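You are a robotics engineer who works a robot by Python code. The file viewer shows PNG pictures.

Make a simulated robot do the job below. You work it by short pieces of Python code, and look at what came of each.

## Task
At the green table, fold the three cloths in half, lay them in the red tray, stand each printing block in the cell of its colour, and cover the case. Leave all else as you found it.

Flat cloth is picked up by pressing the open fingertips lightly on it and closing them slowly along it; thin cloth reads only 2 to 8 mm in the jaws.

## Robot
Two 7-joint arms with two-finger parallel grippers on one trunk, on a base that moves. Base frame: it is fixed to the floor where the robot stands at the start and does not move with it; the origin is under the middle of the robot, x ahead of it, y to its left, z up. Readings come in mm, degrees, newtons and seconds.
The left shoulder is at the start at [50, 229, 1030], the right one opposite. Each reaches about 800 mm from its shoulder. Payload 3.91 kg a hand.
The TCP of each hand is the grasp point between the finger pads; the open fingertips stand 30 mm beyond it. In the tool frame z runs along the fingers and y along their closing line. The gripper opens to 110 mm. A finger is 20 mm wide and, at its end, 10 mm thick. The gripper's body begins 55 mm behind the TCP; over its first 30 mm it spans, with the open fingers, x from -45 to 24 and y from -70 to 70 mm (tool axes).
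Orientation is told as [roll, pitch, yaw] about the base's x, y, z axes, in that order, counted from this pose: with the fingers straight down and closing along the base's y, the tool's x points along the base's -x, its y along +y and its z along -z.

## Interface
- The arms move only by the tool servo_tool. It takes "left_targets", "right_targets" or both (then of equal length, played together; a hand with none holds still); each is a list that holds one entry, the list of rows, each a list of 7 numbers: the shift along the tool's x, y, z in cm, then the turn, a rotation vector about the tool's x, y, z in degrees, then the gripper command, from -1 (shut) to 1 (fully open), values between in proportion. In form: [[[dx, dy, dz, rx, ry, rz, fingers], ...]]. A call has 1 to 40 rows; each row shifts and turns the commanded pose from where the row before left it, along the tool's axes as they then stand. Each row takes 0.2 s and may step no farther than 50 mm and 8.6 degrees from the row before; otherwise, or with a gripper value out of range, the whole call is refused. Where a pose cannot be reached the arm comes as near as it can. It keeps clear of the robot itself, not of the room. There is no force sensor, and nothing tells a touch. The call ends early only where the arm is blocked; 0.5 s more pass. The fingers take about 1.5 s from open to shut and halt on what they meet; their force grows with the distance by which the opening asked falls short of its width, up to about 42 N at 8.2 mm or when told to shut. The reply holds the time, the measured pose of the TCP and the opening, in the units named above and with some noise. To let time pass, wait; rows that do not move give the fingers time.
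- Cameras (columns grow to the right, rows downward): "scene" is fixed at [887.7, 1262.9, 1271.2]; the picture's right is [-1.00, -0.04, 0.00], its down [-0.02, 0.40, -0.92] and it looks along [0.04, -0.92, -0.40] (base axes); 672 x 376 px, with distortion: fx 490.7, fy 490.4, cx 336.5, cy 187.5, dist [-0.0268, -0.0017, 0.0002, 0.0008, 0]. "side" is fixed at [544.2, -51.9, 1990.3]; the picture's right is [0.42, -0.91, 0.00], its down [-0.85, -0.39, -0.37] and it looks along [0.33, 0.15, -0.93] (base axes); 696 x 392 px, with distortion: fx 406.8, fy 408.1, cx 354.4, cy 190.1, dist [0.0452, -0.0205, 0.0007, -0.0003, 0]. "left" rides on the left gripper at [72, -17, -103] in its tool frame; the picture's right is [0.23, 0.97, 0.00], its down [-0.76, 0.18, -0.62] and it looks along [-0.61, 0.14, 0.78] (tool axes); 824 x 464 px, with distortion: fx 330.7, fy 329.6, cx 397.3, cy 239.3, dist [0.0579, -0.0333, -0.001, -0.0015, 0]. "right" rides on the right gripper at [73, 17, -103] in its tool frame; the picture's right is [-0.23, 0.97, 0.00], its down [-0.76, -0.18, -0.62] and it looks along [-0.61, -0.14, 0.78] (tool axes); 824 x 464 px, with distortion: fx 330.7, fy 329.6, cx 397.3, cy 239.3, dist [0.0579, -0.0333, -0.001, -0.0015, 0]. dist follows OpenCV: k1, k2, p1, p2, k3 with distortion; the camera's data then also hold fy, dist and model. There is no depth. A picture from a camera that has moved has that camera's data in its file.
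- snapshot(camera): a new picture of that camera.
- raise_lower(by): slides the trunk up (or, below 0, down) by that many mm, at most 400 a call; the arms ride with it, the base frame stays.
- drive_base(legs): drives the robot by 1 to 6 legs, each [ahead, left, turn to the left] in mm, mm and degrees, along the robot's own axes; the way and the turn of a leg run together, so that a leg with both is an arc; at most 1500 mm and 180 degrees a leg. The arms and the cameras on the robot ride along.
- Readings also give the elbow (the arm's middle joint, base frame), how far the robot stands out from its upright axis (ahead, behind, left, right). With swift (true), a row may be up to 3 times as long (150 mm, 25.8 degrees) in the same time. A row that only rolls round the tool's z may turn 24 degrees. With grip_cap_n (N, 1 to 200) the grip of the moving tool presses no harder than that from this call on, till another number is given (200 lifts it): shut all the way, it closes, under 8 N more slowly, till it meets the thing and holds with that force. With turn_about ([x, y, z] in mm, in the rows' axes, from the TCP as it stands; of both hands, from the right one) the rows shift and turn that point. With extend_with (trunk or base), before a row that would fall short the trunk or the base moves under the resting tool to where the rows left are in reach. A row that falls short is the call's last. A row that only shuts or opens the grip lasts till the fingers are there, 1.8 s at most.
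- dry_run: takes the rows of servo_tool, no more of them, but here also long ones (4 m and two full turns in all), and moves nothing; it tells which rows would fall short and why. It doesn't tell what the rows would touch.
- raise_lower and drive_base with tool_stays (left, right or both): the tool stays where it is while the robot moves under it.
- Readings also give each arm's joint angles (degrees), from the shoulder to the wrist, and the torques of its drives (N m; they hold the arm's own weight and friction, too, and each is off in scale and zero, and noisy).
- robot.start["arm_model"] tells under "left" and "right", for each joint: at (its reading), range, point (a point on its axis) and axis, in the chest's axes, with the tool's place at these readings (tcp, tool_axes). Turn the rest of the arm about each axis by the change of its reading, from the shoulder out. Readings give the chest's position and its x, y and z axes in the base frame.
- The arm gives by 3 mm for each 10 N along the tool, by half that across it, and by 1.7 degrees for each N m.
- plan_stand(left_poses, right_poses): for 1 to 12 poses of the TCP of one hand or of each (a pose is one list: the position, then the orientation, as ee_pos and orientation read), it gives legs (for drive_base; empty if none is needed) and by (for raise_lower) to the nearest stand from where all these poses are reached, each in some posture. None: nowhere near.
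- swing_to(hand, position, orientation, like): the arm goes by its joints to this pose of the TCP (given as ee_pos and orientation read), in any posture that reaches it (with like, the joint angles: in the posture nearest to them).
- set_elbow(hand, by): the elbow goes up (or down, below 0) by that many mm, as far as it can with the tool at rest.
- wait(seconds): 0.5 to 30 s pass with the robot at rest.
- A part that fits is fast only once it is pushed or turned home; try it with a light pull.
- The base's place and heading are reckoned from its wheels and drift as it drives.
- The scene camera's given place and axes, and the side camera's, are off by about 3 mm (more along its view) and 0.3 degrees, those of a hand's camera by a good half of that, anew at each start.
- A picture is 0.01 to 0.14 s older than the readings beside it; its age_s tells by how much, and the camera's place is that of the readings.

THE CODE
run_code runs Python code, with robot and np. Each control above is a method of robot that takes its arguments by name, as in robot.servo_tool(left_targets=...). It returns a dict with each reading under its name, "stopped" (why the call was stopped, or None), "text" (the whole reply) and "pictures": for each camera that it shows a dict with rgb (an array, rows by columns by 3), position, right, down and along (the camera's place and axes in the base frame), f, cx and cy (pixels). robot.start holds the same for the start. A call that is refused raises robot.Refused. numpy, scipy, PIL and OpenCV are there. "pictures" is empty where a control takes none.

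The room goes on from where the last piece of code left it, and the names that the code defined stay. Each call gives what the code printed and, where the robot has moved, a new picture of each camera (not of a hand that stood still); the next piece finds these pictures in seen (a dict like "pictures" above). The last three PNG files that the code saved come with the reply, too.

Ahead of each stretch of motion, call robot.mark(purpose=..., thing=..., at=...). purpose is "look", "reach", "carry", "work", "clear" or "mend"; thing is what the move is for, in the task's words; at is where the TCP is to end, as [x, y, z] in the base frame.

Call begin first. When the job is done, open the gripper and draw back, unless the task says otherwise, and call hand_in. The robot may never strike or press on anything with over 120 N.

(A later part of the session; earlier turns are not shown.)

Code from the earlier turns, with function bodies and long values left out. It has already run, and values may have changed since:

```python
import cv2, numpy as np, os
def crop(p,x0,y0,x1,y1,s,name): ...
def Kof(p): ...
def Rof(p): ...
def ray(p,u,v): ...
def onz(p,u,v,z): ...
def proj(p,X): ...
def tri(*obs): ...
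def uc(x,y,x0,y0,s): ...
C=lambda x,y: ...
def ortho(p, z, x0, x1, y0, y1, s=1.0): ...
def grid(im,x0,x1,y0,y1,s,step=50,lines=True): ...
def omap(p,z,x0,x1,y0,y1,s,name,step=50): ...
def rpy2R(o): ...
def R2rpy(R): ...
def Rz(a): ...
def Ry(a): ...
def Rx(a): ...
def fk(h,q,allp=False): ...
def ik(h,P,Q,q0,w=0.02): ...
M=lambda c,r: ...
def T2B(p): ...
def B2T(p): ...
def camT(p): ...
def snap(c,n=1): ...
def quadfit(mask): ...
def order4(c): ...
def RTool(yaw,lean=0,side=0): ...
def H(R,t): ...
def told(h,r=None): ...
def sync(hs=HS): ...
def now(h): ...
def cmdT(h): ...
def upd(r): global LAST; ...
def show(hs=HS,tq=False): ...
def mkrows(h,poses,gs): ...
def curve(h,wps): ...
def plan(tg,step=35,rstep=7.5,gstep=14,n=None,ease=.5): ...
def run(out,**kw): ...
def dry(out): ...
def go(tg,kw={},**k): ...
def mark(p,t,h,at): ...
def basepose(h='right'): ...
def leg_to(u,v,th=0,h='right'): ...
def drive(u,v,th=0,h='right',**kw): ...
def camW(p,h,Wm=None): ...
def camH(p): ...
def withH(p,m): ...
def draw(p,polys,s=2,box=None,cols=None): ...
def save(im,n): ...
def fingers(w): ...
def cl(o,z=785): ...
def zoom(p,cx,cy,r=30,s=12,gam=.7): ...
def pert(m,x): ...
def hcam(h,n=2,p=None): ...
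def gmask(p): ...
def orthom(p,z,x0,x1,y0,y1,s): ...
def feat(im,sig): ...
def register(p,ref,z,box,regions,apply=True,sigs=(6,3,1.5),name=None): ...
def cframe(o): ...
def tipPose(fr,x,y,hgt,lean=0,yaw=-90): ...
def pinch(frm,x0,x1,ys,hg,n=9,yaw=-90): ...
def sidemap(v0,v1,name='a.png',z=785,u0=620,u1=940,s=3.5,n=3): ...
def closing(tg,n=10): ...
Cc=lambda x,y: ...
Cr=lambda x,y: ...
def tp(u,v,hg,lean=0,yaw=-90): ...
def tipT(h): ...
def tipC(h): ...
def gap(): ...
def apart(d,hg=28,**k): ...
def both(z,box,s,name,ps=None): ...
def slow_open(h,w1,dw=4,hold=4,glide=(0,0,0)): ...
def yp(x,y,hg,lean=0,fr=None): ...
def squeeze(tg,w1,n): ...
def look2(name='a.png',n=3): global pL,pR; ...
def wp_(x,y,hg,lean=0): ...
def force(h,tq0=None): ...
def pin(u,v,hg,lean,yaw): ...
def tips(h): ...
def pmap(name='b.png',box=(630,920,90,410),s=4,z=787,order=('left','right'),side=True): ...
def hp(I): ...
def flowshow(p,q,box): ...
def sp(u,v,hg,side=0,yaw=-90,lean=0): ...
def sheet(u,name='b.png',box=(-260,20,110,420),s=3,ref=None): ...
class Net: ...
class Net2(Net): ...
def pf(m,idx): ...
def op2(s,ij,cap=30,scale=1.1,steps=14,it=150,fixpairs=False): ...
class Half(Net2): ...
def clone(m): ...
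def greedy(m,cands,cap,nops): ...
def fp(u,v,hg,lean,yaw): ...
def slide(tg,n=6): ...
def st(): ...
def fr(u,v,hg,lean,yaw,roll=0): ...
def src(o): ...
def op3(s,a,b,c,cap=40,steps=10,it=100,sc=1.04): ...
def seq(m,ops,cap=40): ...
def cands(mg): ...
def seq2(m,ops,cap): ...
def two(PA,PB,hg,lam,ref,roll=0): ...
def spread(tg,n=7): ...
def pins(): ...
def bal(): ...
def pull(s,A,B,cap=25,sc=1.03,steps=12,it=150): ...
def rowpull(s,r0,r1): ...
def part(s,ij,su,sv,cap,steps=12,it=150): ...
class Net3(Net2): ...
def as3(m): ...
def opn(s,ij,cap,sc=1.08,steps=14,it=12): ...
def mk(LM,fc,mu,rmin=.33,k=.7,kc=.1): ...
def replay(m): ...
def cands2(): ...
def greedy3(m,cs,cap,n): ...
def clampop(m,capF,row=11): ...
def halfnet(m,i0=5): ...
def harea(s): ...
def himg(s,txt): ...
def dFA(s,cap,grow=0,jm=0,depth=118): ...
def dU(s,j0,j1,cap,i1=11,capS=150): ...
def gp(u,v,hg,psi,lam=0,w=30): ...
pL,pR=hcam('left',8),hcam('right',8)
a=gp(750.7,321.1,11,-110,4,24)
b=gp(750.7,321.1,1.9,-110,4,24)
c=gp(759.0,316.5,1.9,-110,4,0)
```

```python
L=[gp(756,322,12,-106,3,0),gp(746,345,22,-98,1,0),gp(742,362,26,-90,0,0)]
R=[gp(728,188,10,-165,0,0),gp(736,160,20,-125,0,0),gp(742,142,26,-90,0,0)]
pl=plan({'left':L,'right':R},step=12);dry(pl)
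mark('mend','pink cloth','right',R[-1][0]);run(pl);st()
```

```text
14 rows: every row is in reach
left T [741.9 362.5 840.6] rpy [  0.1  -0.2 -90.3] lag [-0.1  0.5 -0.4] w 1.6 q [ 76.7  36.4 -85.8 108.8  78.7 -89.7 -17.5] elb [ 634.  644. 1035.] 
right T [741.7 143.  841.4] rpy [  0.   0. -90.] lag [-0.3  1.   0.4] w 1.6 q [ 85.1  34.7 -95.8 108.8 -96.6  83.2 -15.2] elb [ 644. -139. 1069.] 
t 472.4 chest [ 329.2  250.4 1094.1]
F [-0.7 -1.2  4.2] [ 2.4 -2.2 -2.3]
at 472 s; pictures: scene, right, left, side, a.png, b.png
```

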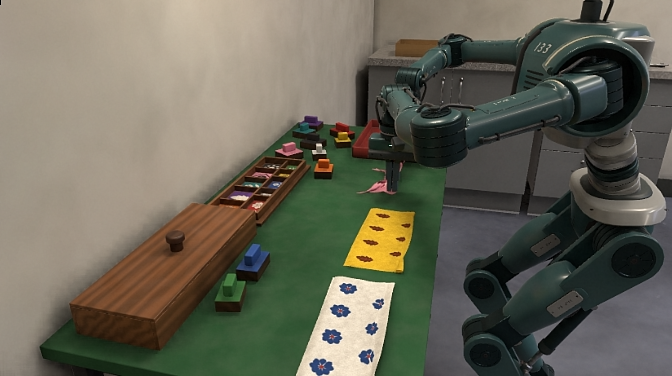

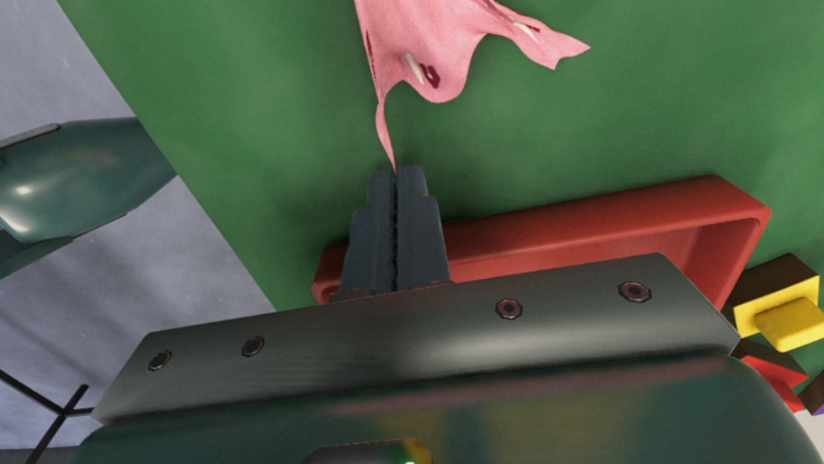

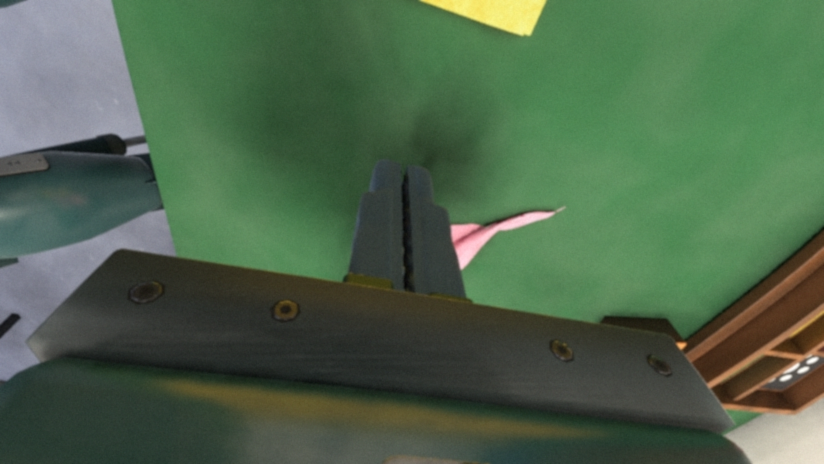

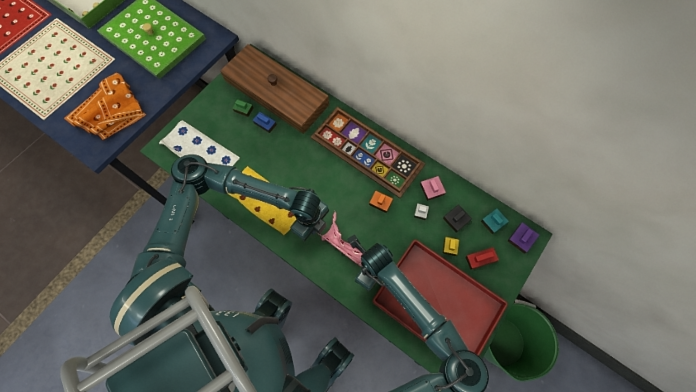

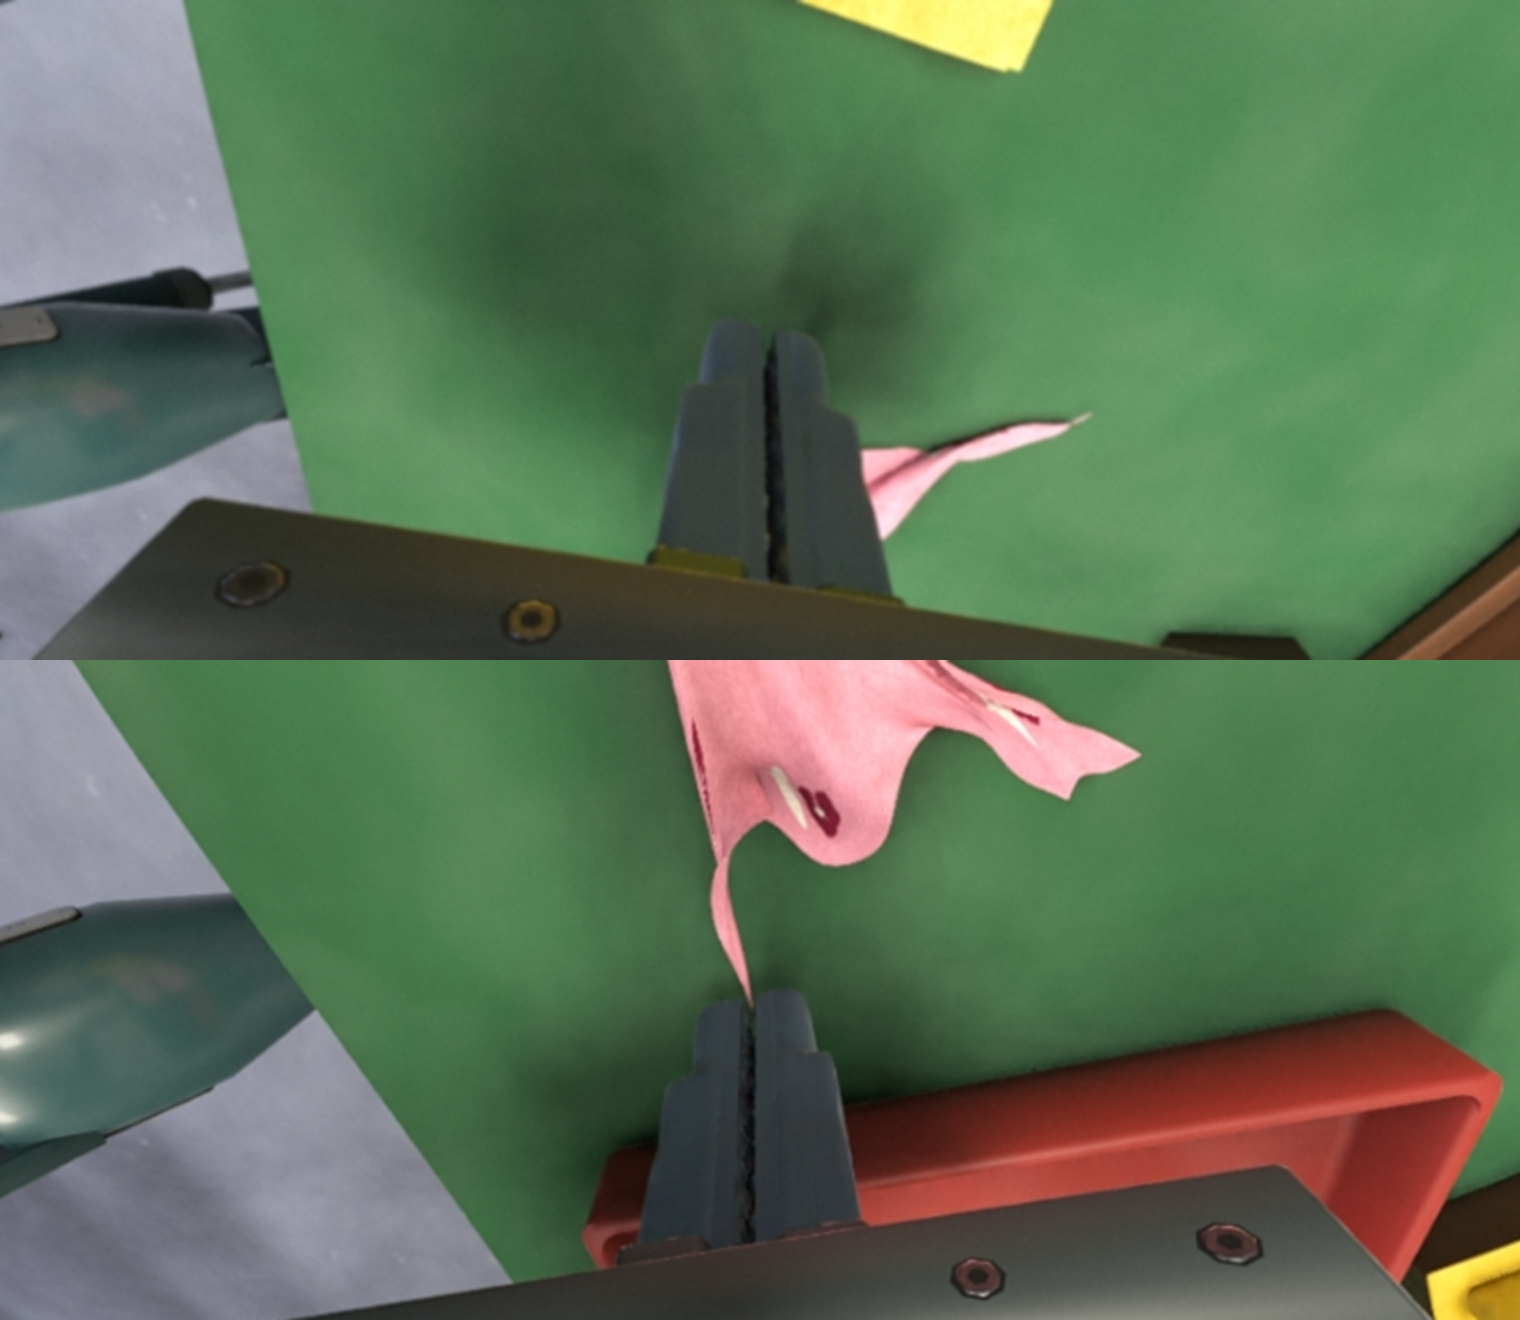

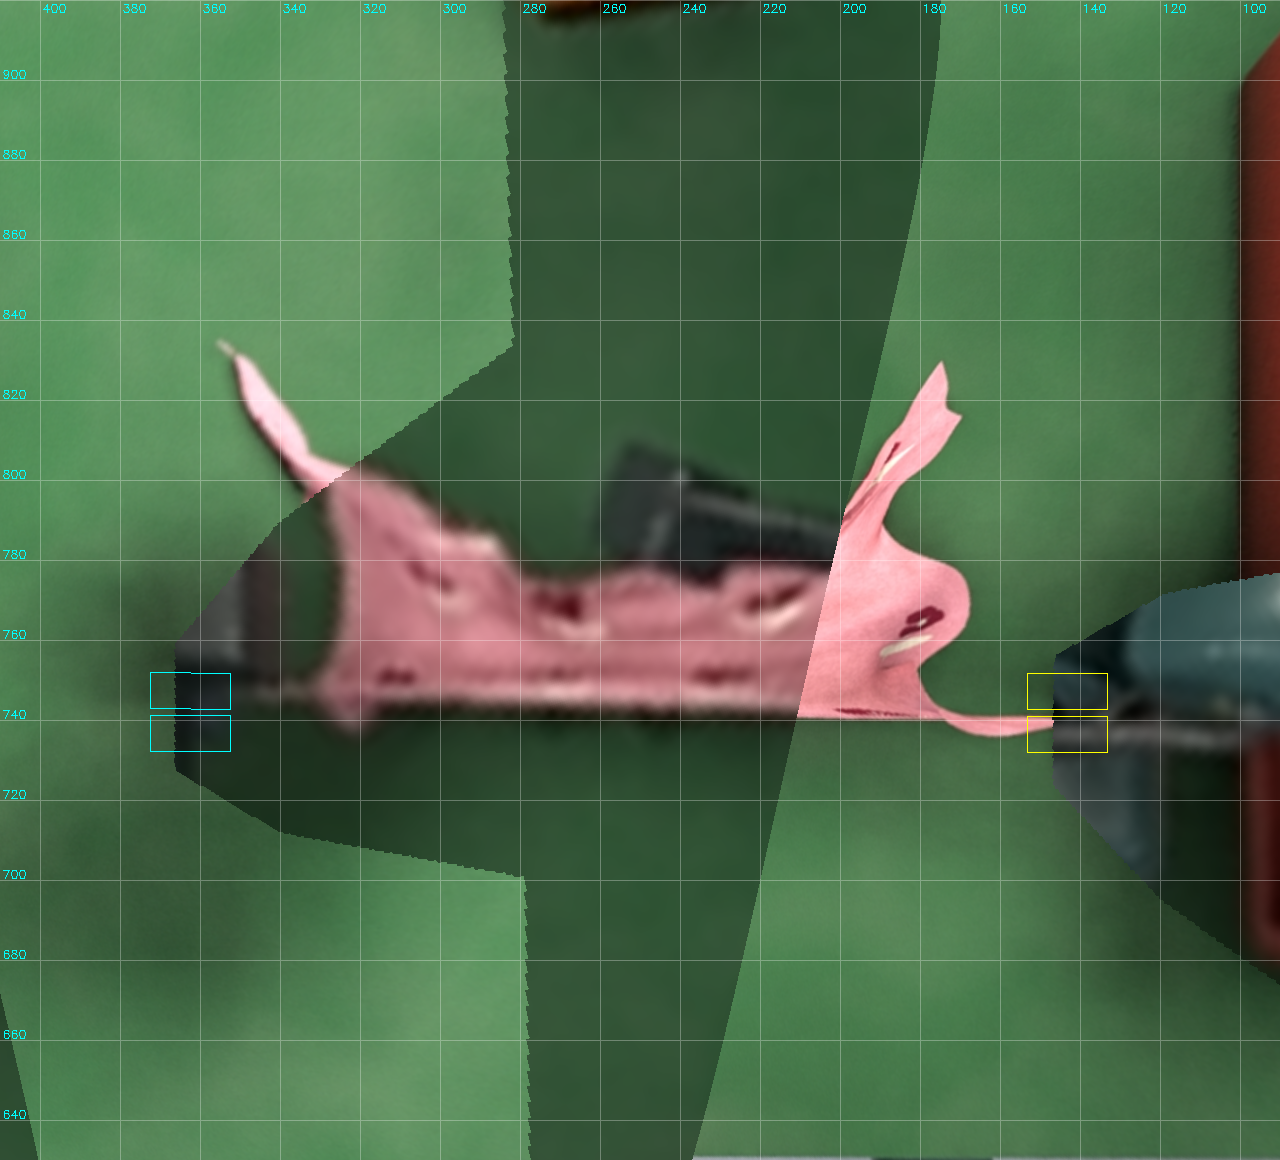

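```python
L=[gp(765,358,34,-103,0,0),gp(790,350,36,-120,0,0),gp(808,345,32,-135,0,0)]
R=[gp(765,149,34,-76,0,0),gp(790,163,36,-58,0,0),gp(808,174,32,-40,0,0)]
pl=plan({'left':L,'right':R},step=12);dry(pl)
mark('work','fold the pink cloth','right',R[-1][0]);run(pl);st()
```

```text
8 rows: every row is in reach
left T [807.6 345.1 846.5] rpy [   0.1    0.1 -135. ] lag [-0.4  0.1 -0.5] w 1.6 q [ 80.3  28.5 -87.1  91.6  81.3 -88.5 -71.2] elb [ 657.  605. 1047.] 
right T [808.4 175.5 847.6] rpy [ -0.1   0.  -39.8] lag [0.4 1.5 0.6] w 1.6 q [ 86.1  24.4 -94.9  90.  -93.5  83.6 -74.3] elb [ 669.  -89. 1073.] 
t 474.4 chest [ 329.1  250.4 1094.2]
F [-1.  -1.1  1.7] [ 0.8 -1.9 -4.8]
at 476 s; pictures: scene, right, left, side, a.png, b.png
```

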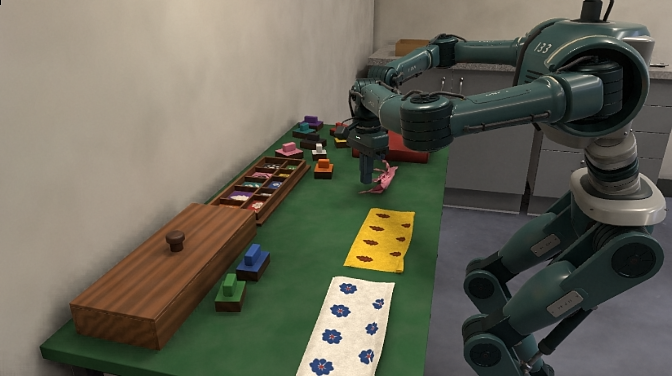

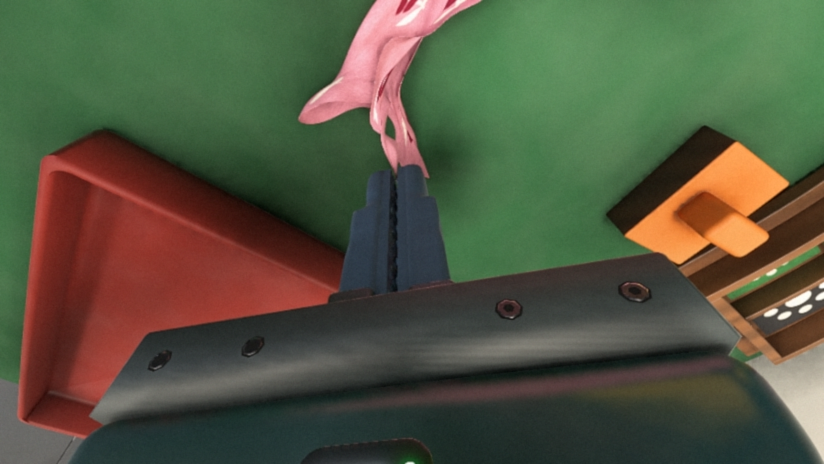

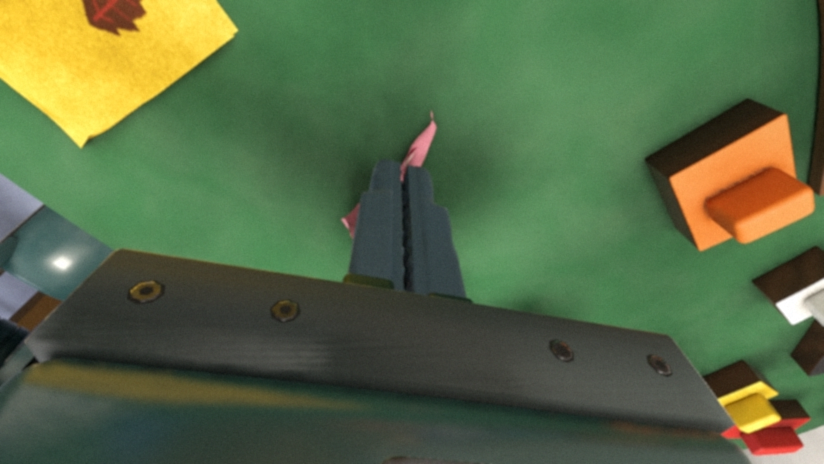

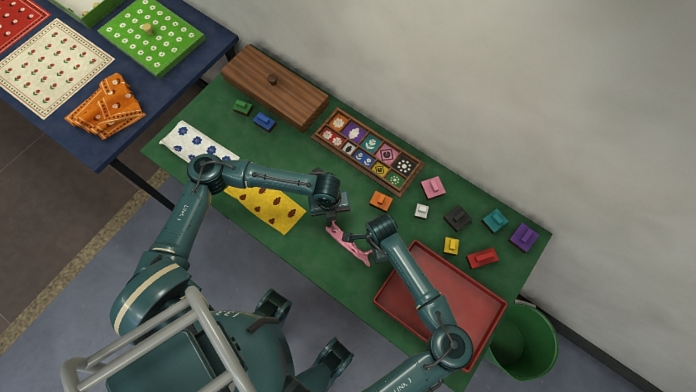

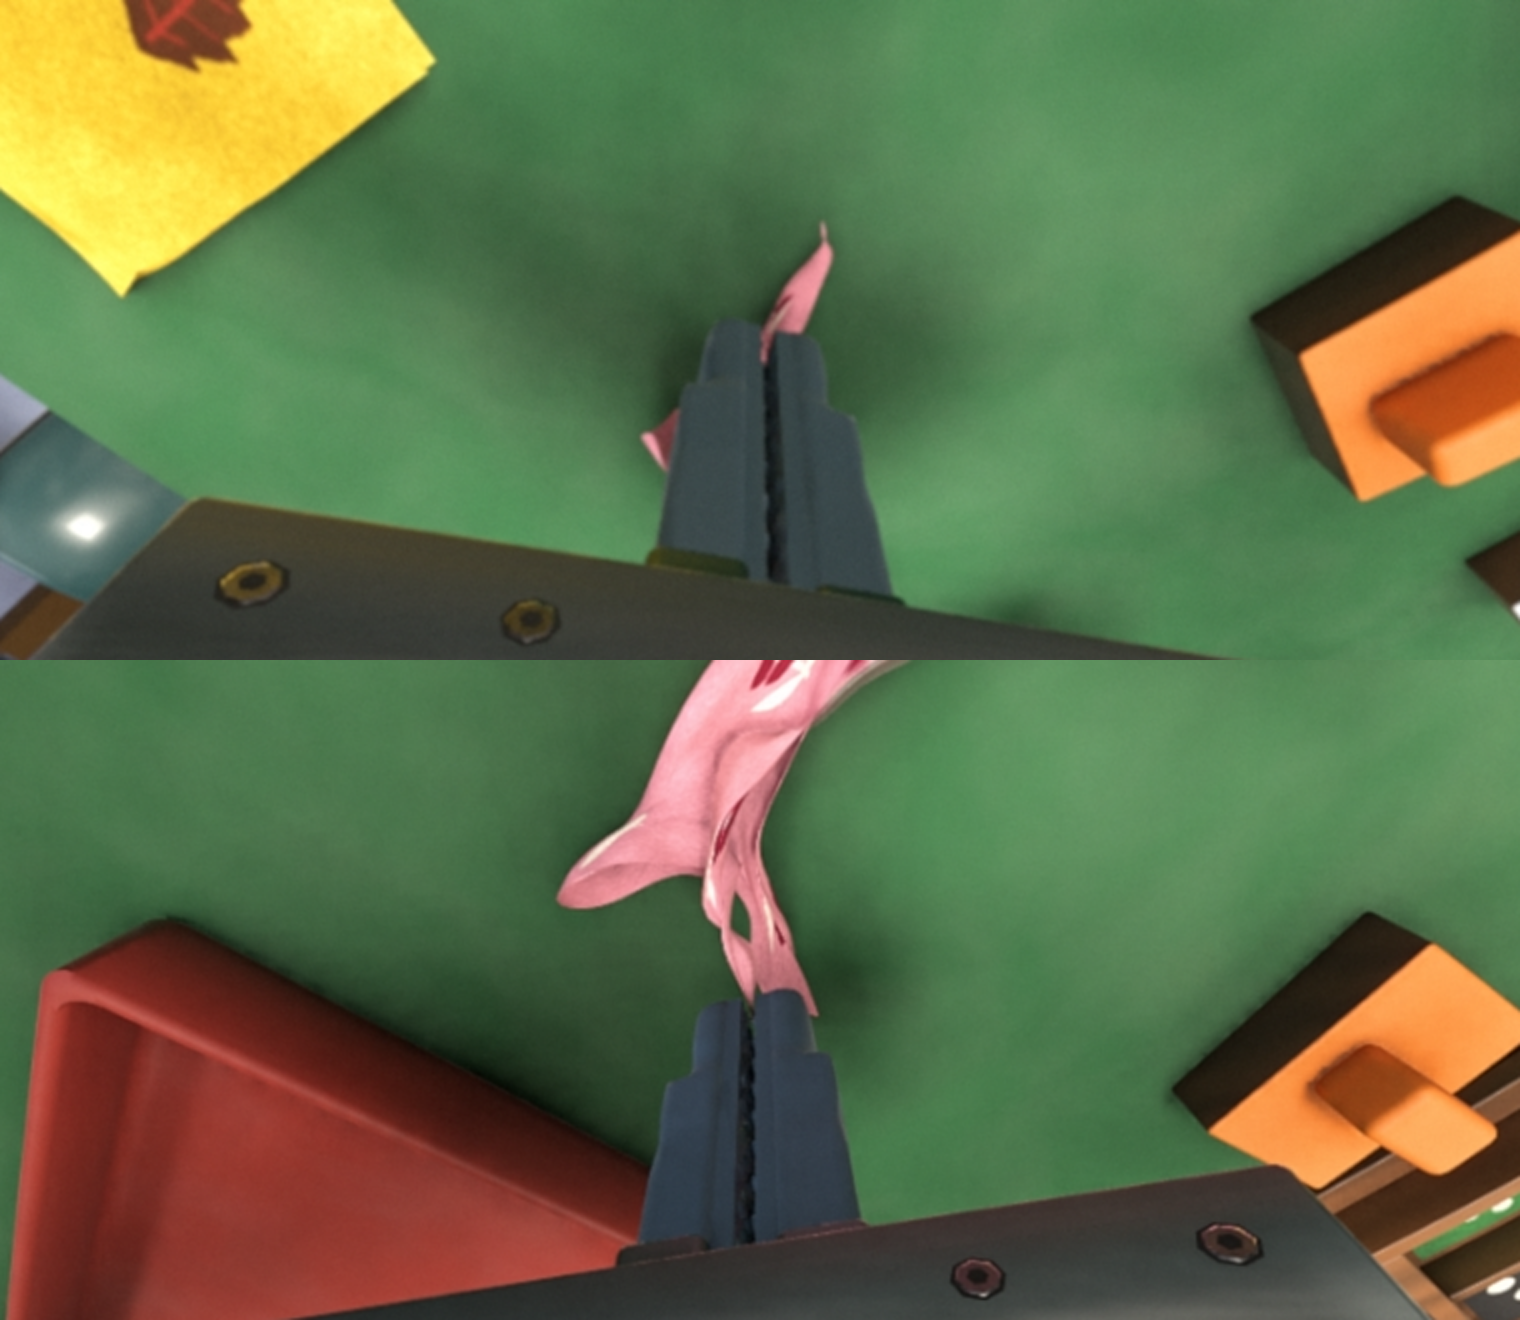

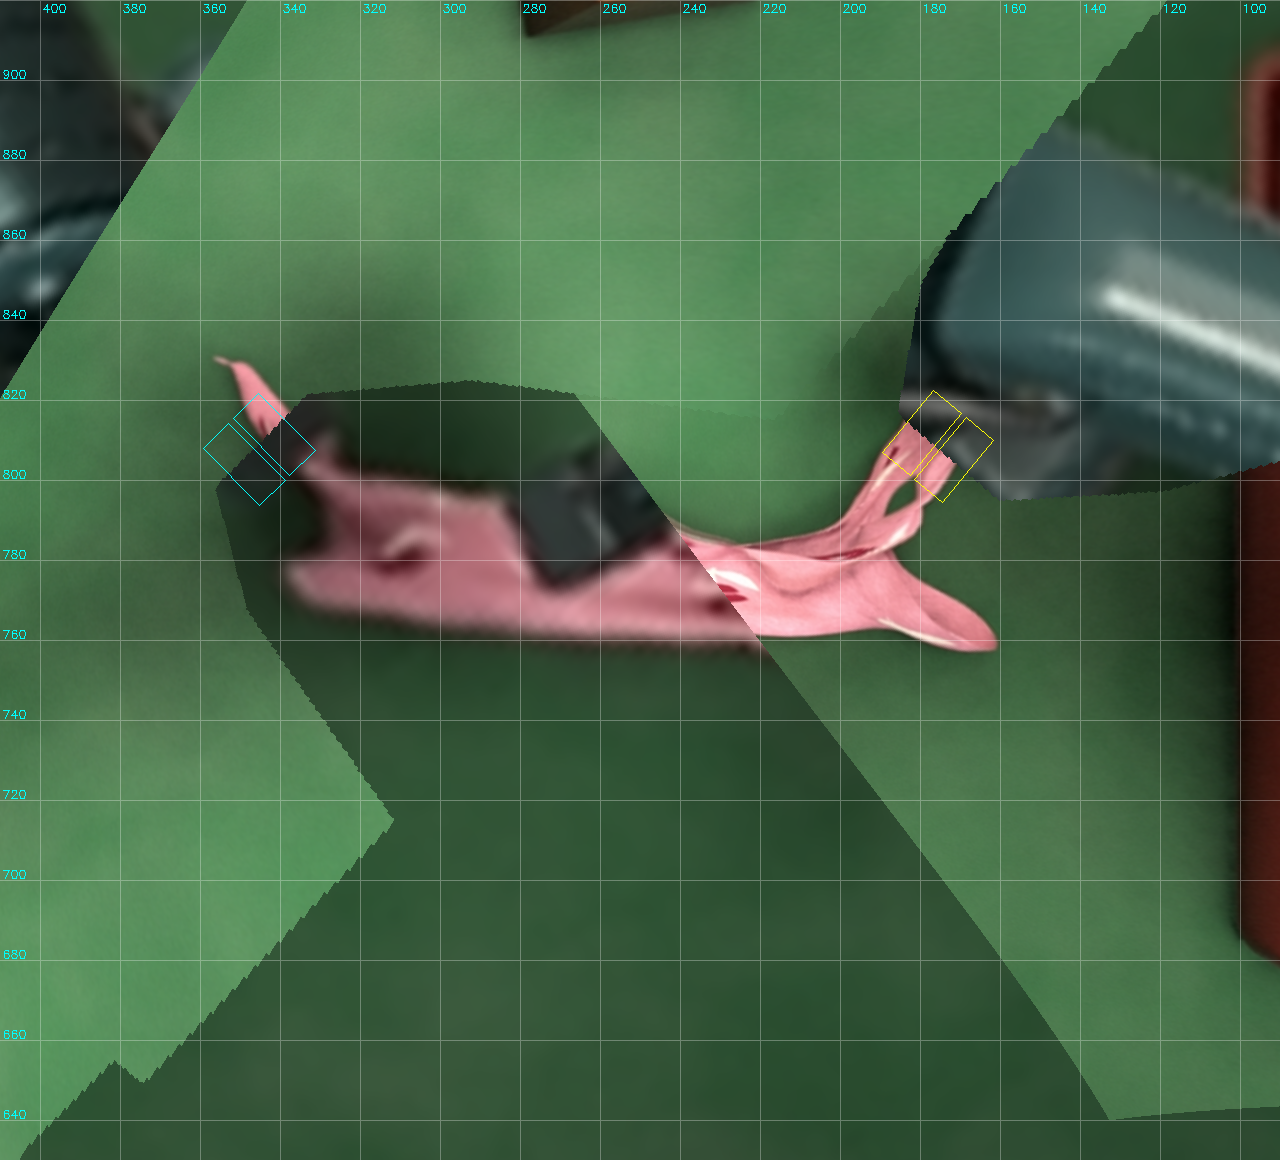

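```python
L=[gp(822,350,22,-137,0,0),gp(830,353,10,-137,0,0)]
R=[gp(820,174,22,-34,0,0),gp(827,173.5,9,-30,0,0)]
pl=plan({'left':L,'right':R},step=10);dry(pl)
mark('work','fold the pink cloth','right',R[-1][0]);run(pl)
slide({'left':gp(829,352,9,-137,0,10),'right':gp(826,174,8,-30,0,10)},n=2)
slide({'left':gp(826,349,7,-137,0,24),'right':gp(822,176,7,-30,0,26)},n=3)
st()
```

```text
4 rows: every row is in reach
left T [826.  350.2 821.7] rpy [   0.1    0.1 -137. ] lag [ 0.   1.2 -0.3] w 23.9 q [ 78.2  27.1 -87.9  86.   79.5 -85.9 -77.2] elb [ 657.  598. 1036.] 
right T [822.2 177.6 822.2] rpy [  0.1   0.  -29.7] lag [0.2 1.6 0.2] w 26.0 q [ 83.8  22.4 -96.1  85.1 -95.1  81.  -86.9] elb [ 672.  -79. 1060.] 
t 482.3 chest [ 329.2  250.4 1094.2]
F [-1.2 -1.6  2.1] [ 2.1 -1.6 -4.6]
at 482 s; pictures: scene, right, left, side, a.png, b.png
```

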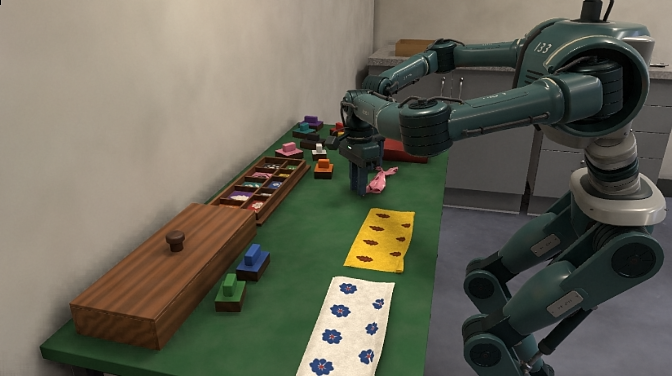

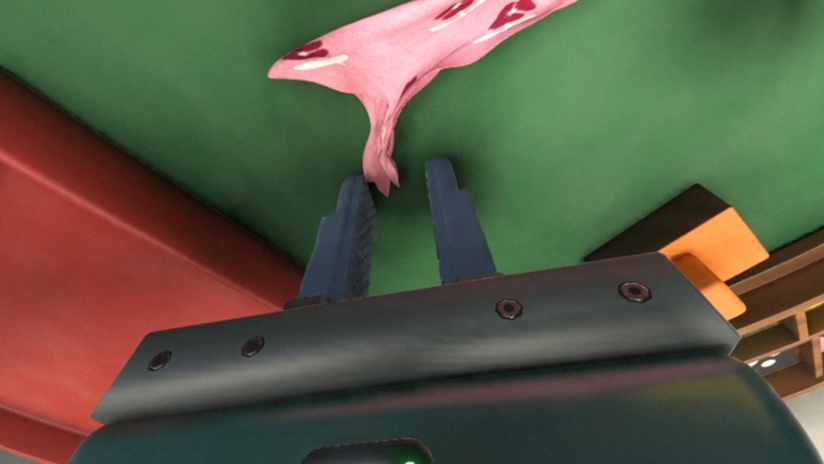

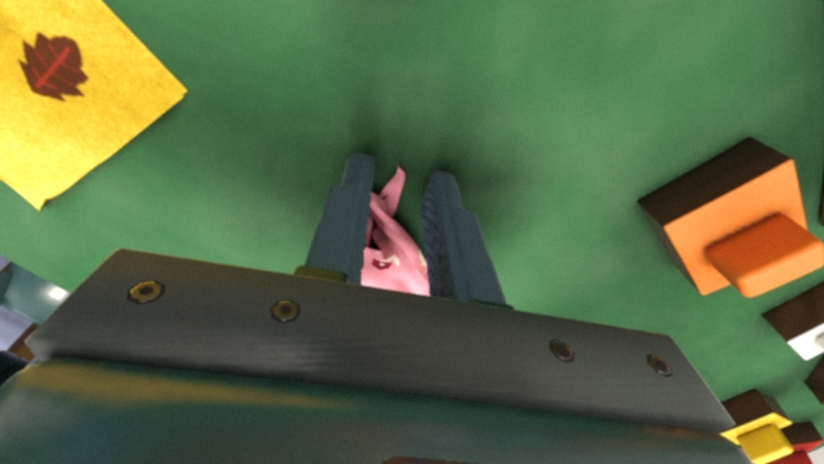

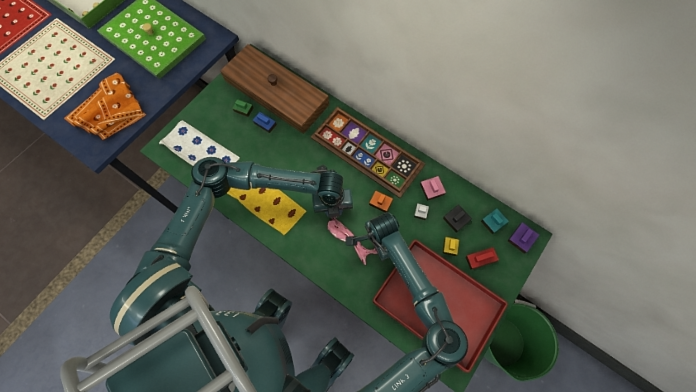

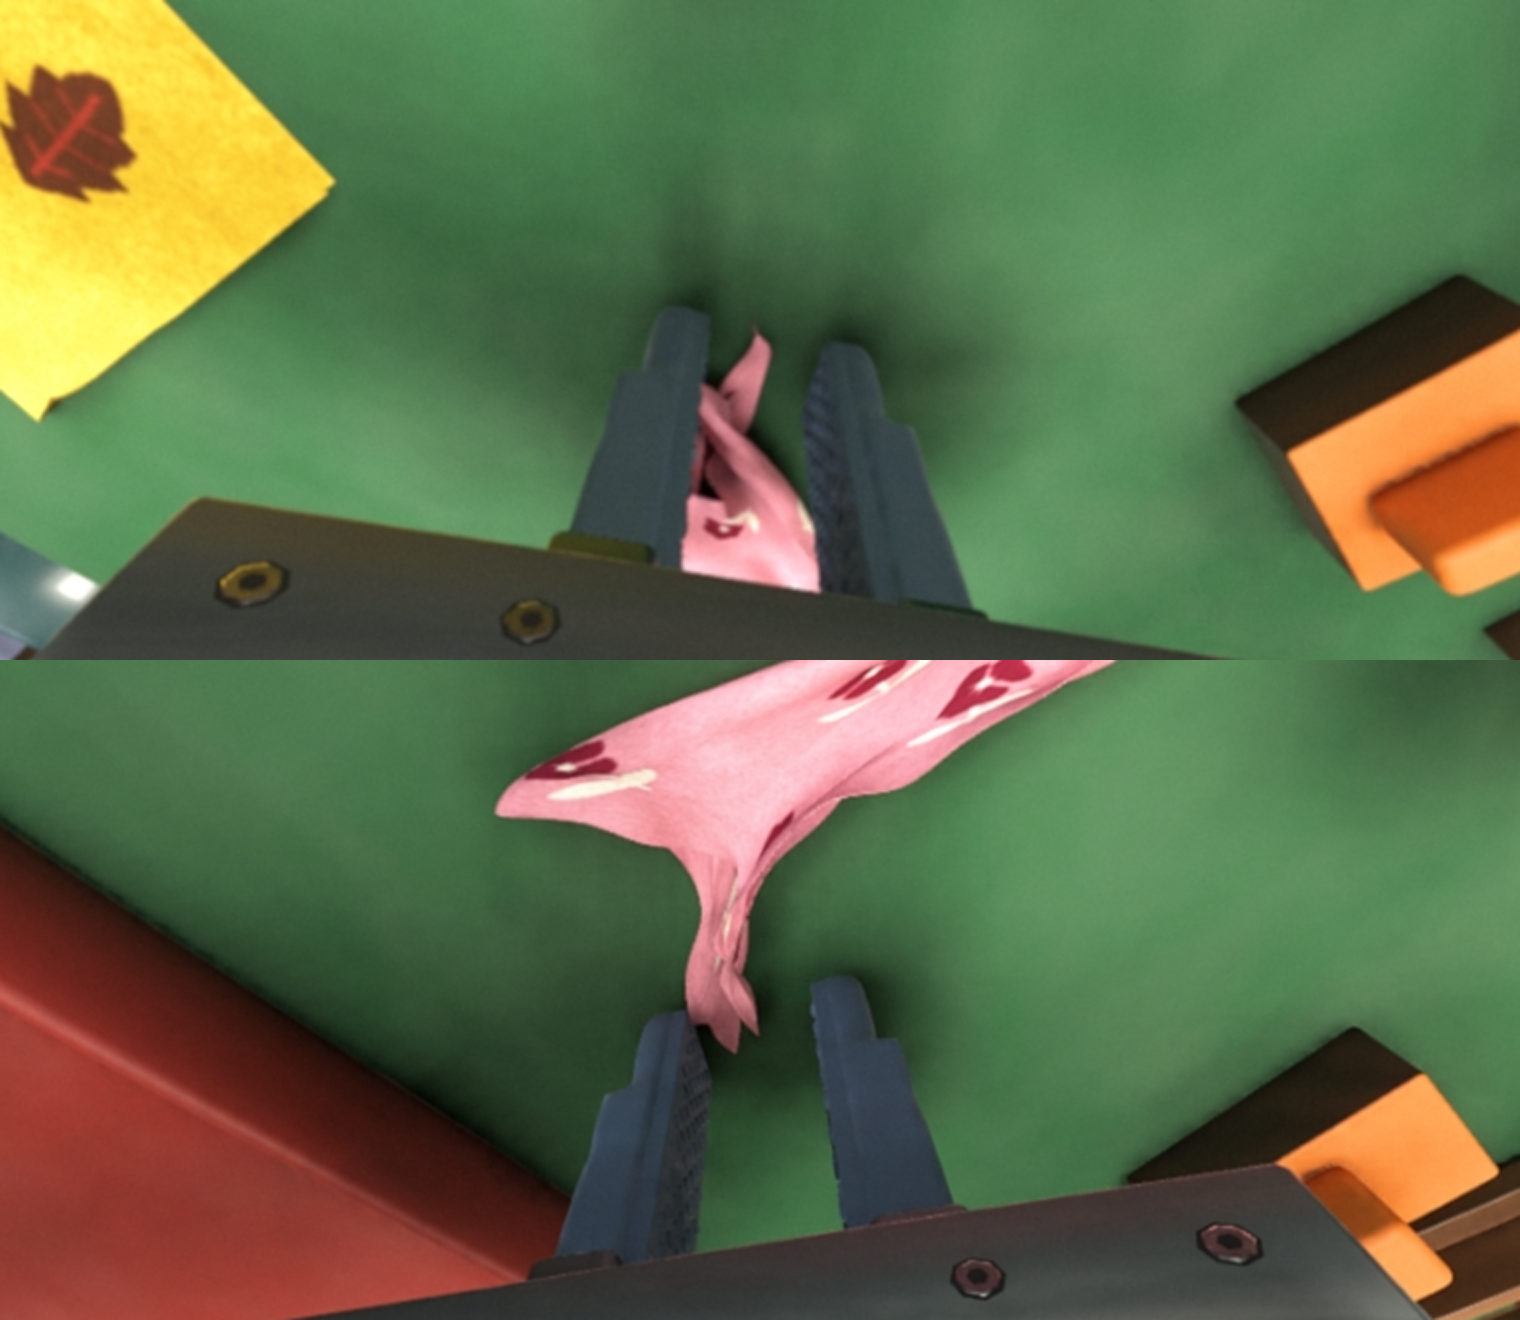

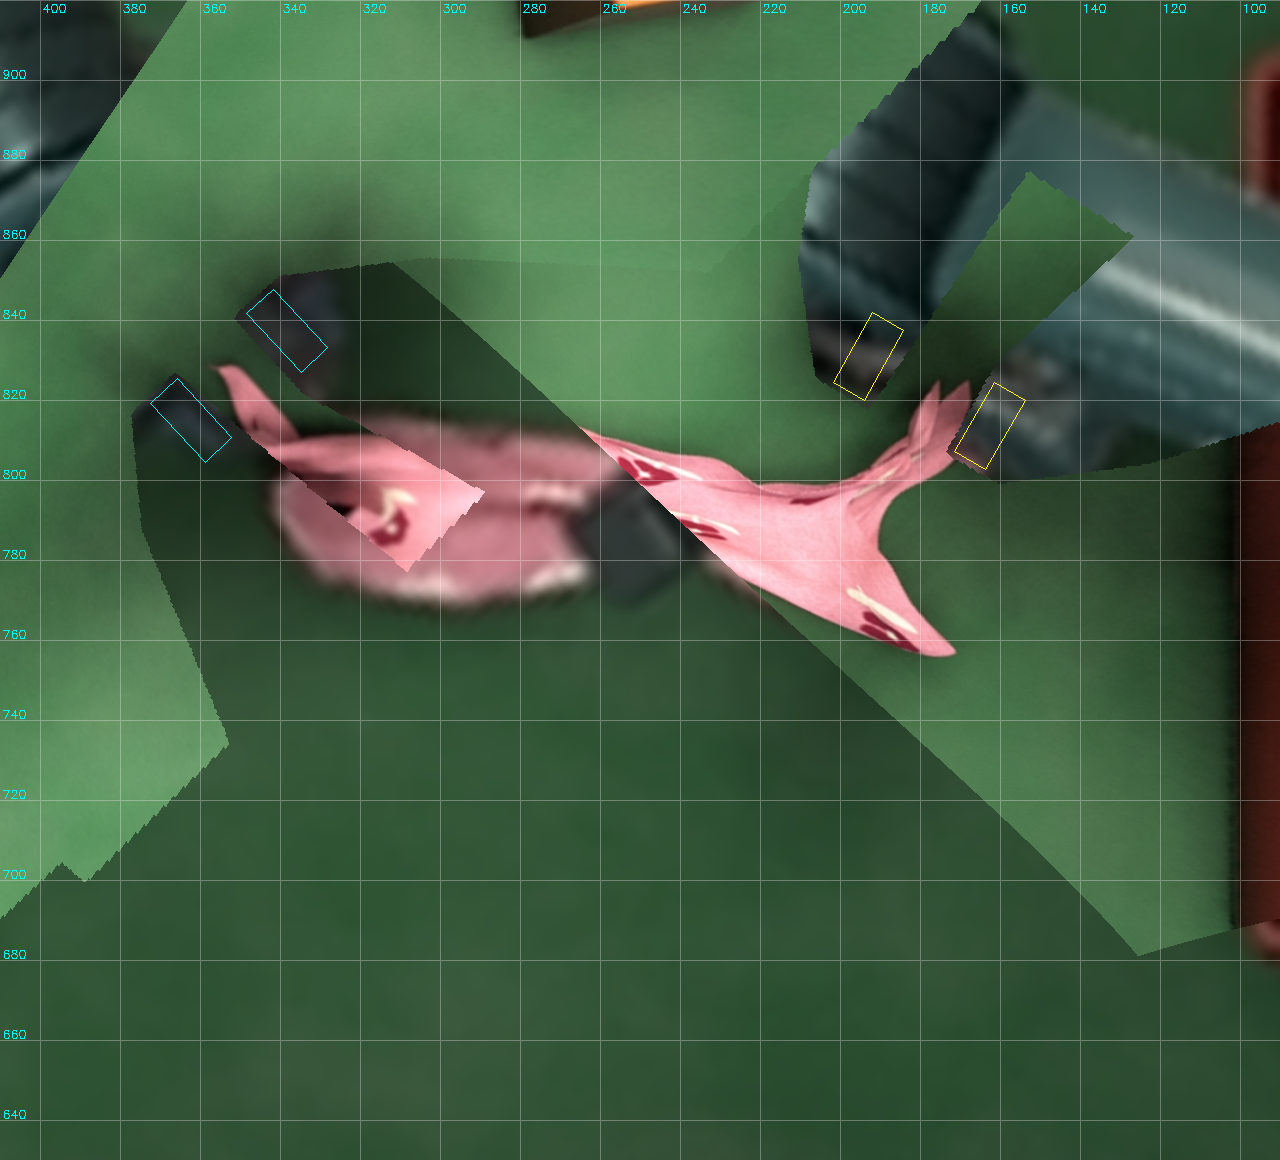

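```python
slide({'left':gp(821.2,354.1,4,-137,0,38),'right':gp(817,174,3,-30,0,30)},n=4)
show();look2('a.png',6)
a=cv2.resize(pL['rgb'][140:290,330:460],None,fx=6,fy=6,interpolation=cv2.INTER_CUBIC)
b=cv2.resize(pR['rgb'][90:240,330:460],None,fx=6,fy=6,interpolation=cv2.INTER_CUBIC)
save(np.hstack([a,b]),'c.png')
```

```text
left T [821.1 355.5 819.1] rpy [   0.2    0.2 -137. ] lag [-0.1  1.4  0.1] w 38.0 q [ 78.7  28.4 -89.1  87.7  80.  -85.  -76.6] elb [ 655.  605. 1038.] 
right T [817.1 174.9 818.5] rpy [  0.1  -0.1 -29.8] lag [0.1 0.9 0.6] w 29.7 q [ 83.5  23.2 -96.4  86.6 -95.5  80.7 -86.1] elb [ 670.  -82. 1058.] 
t 483.8 chest [ 329.2  250.4 1093.7]
at 484 s; pictures: scene, right, left, side, a.png, c.png
```

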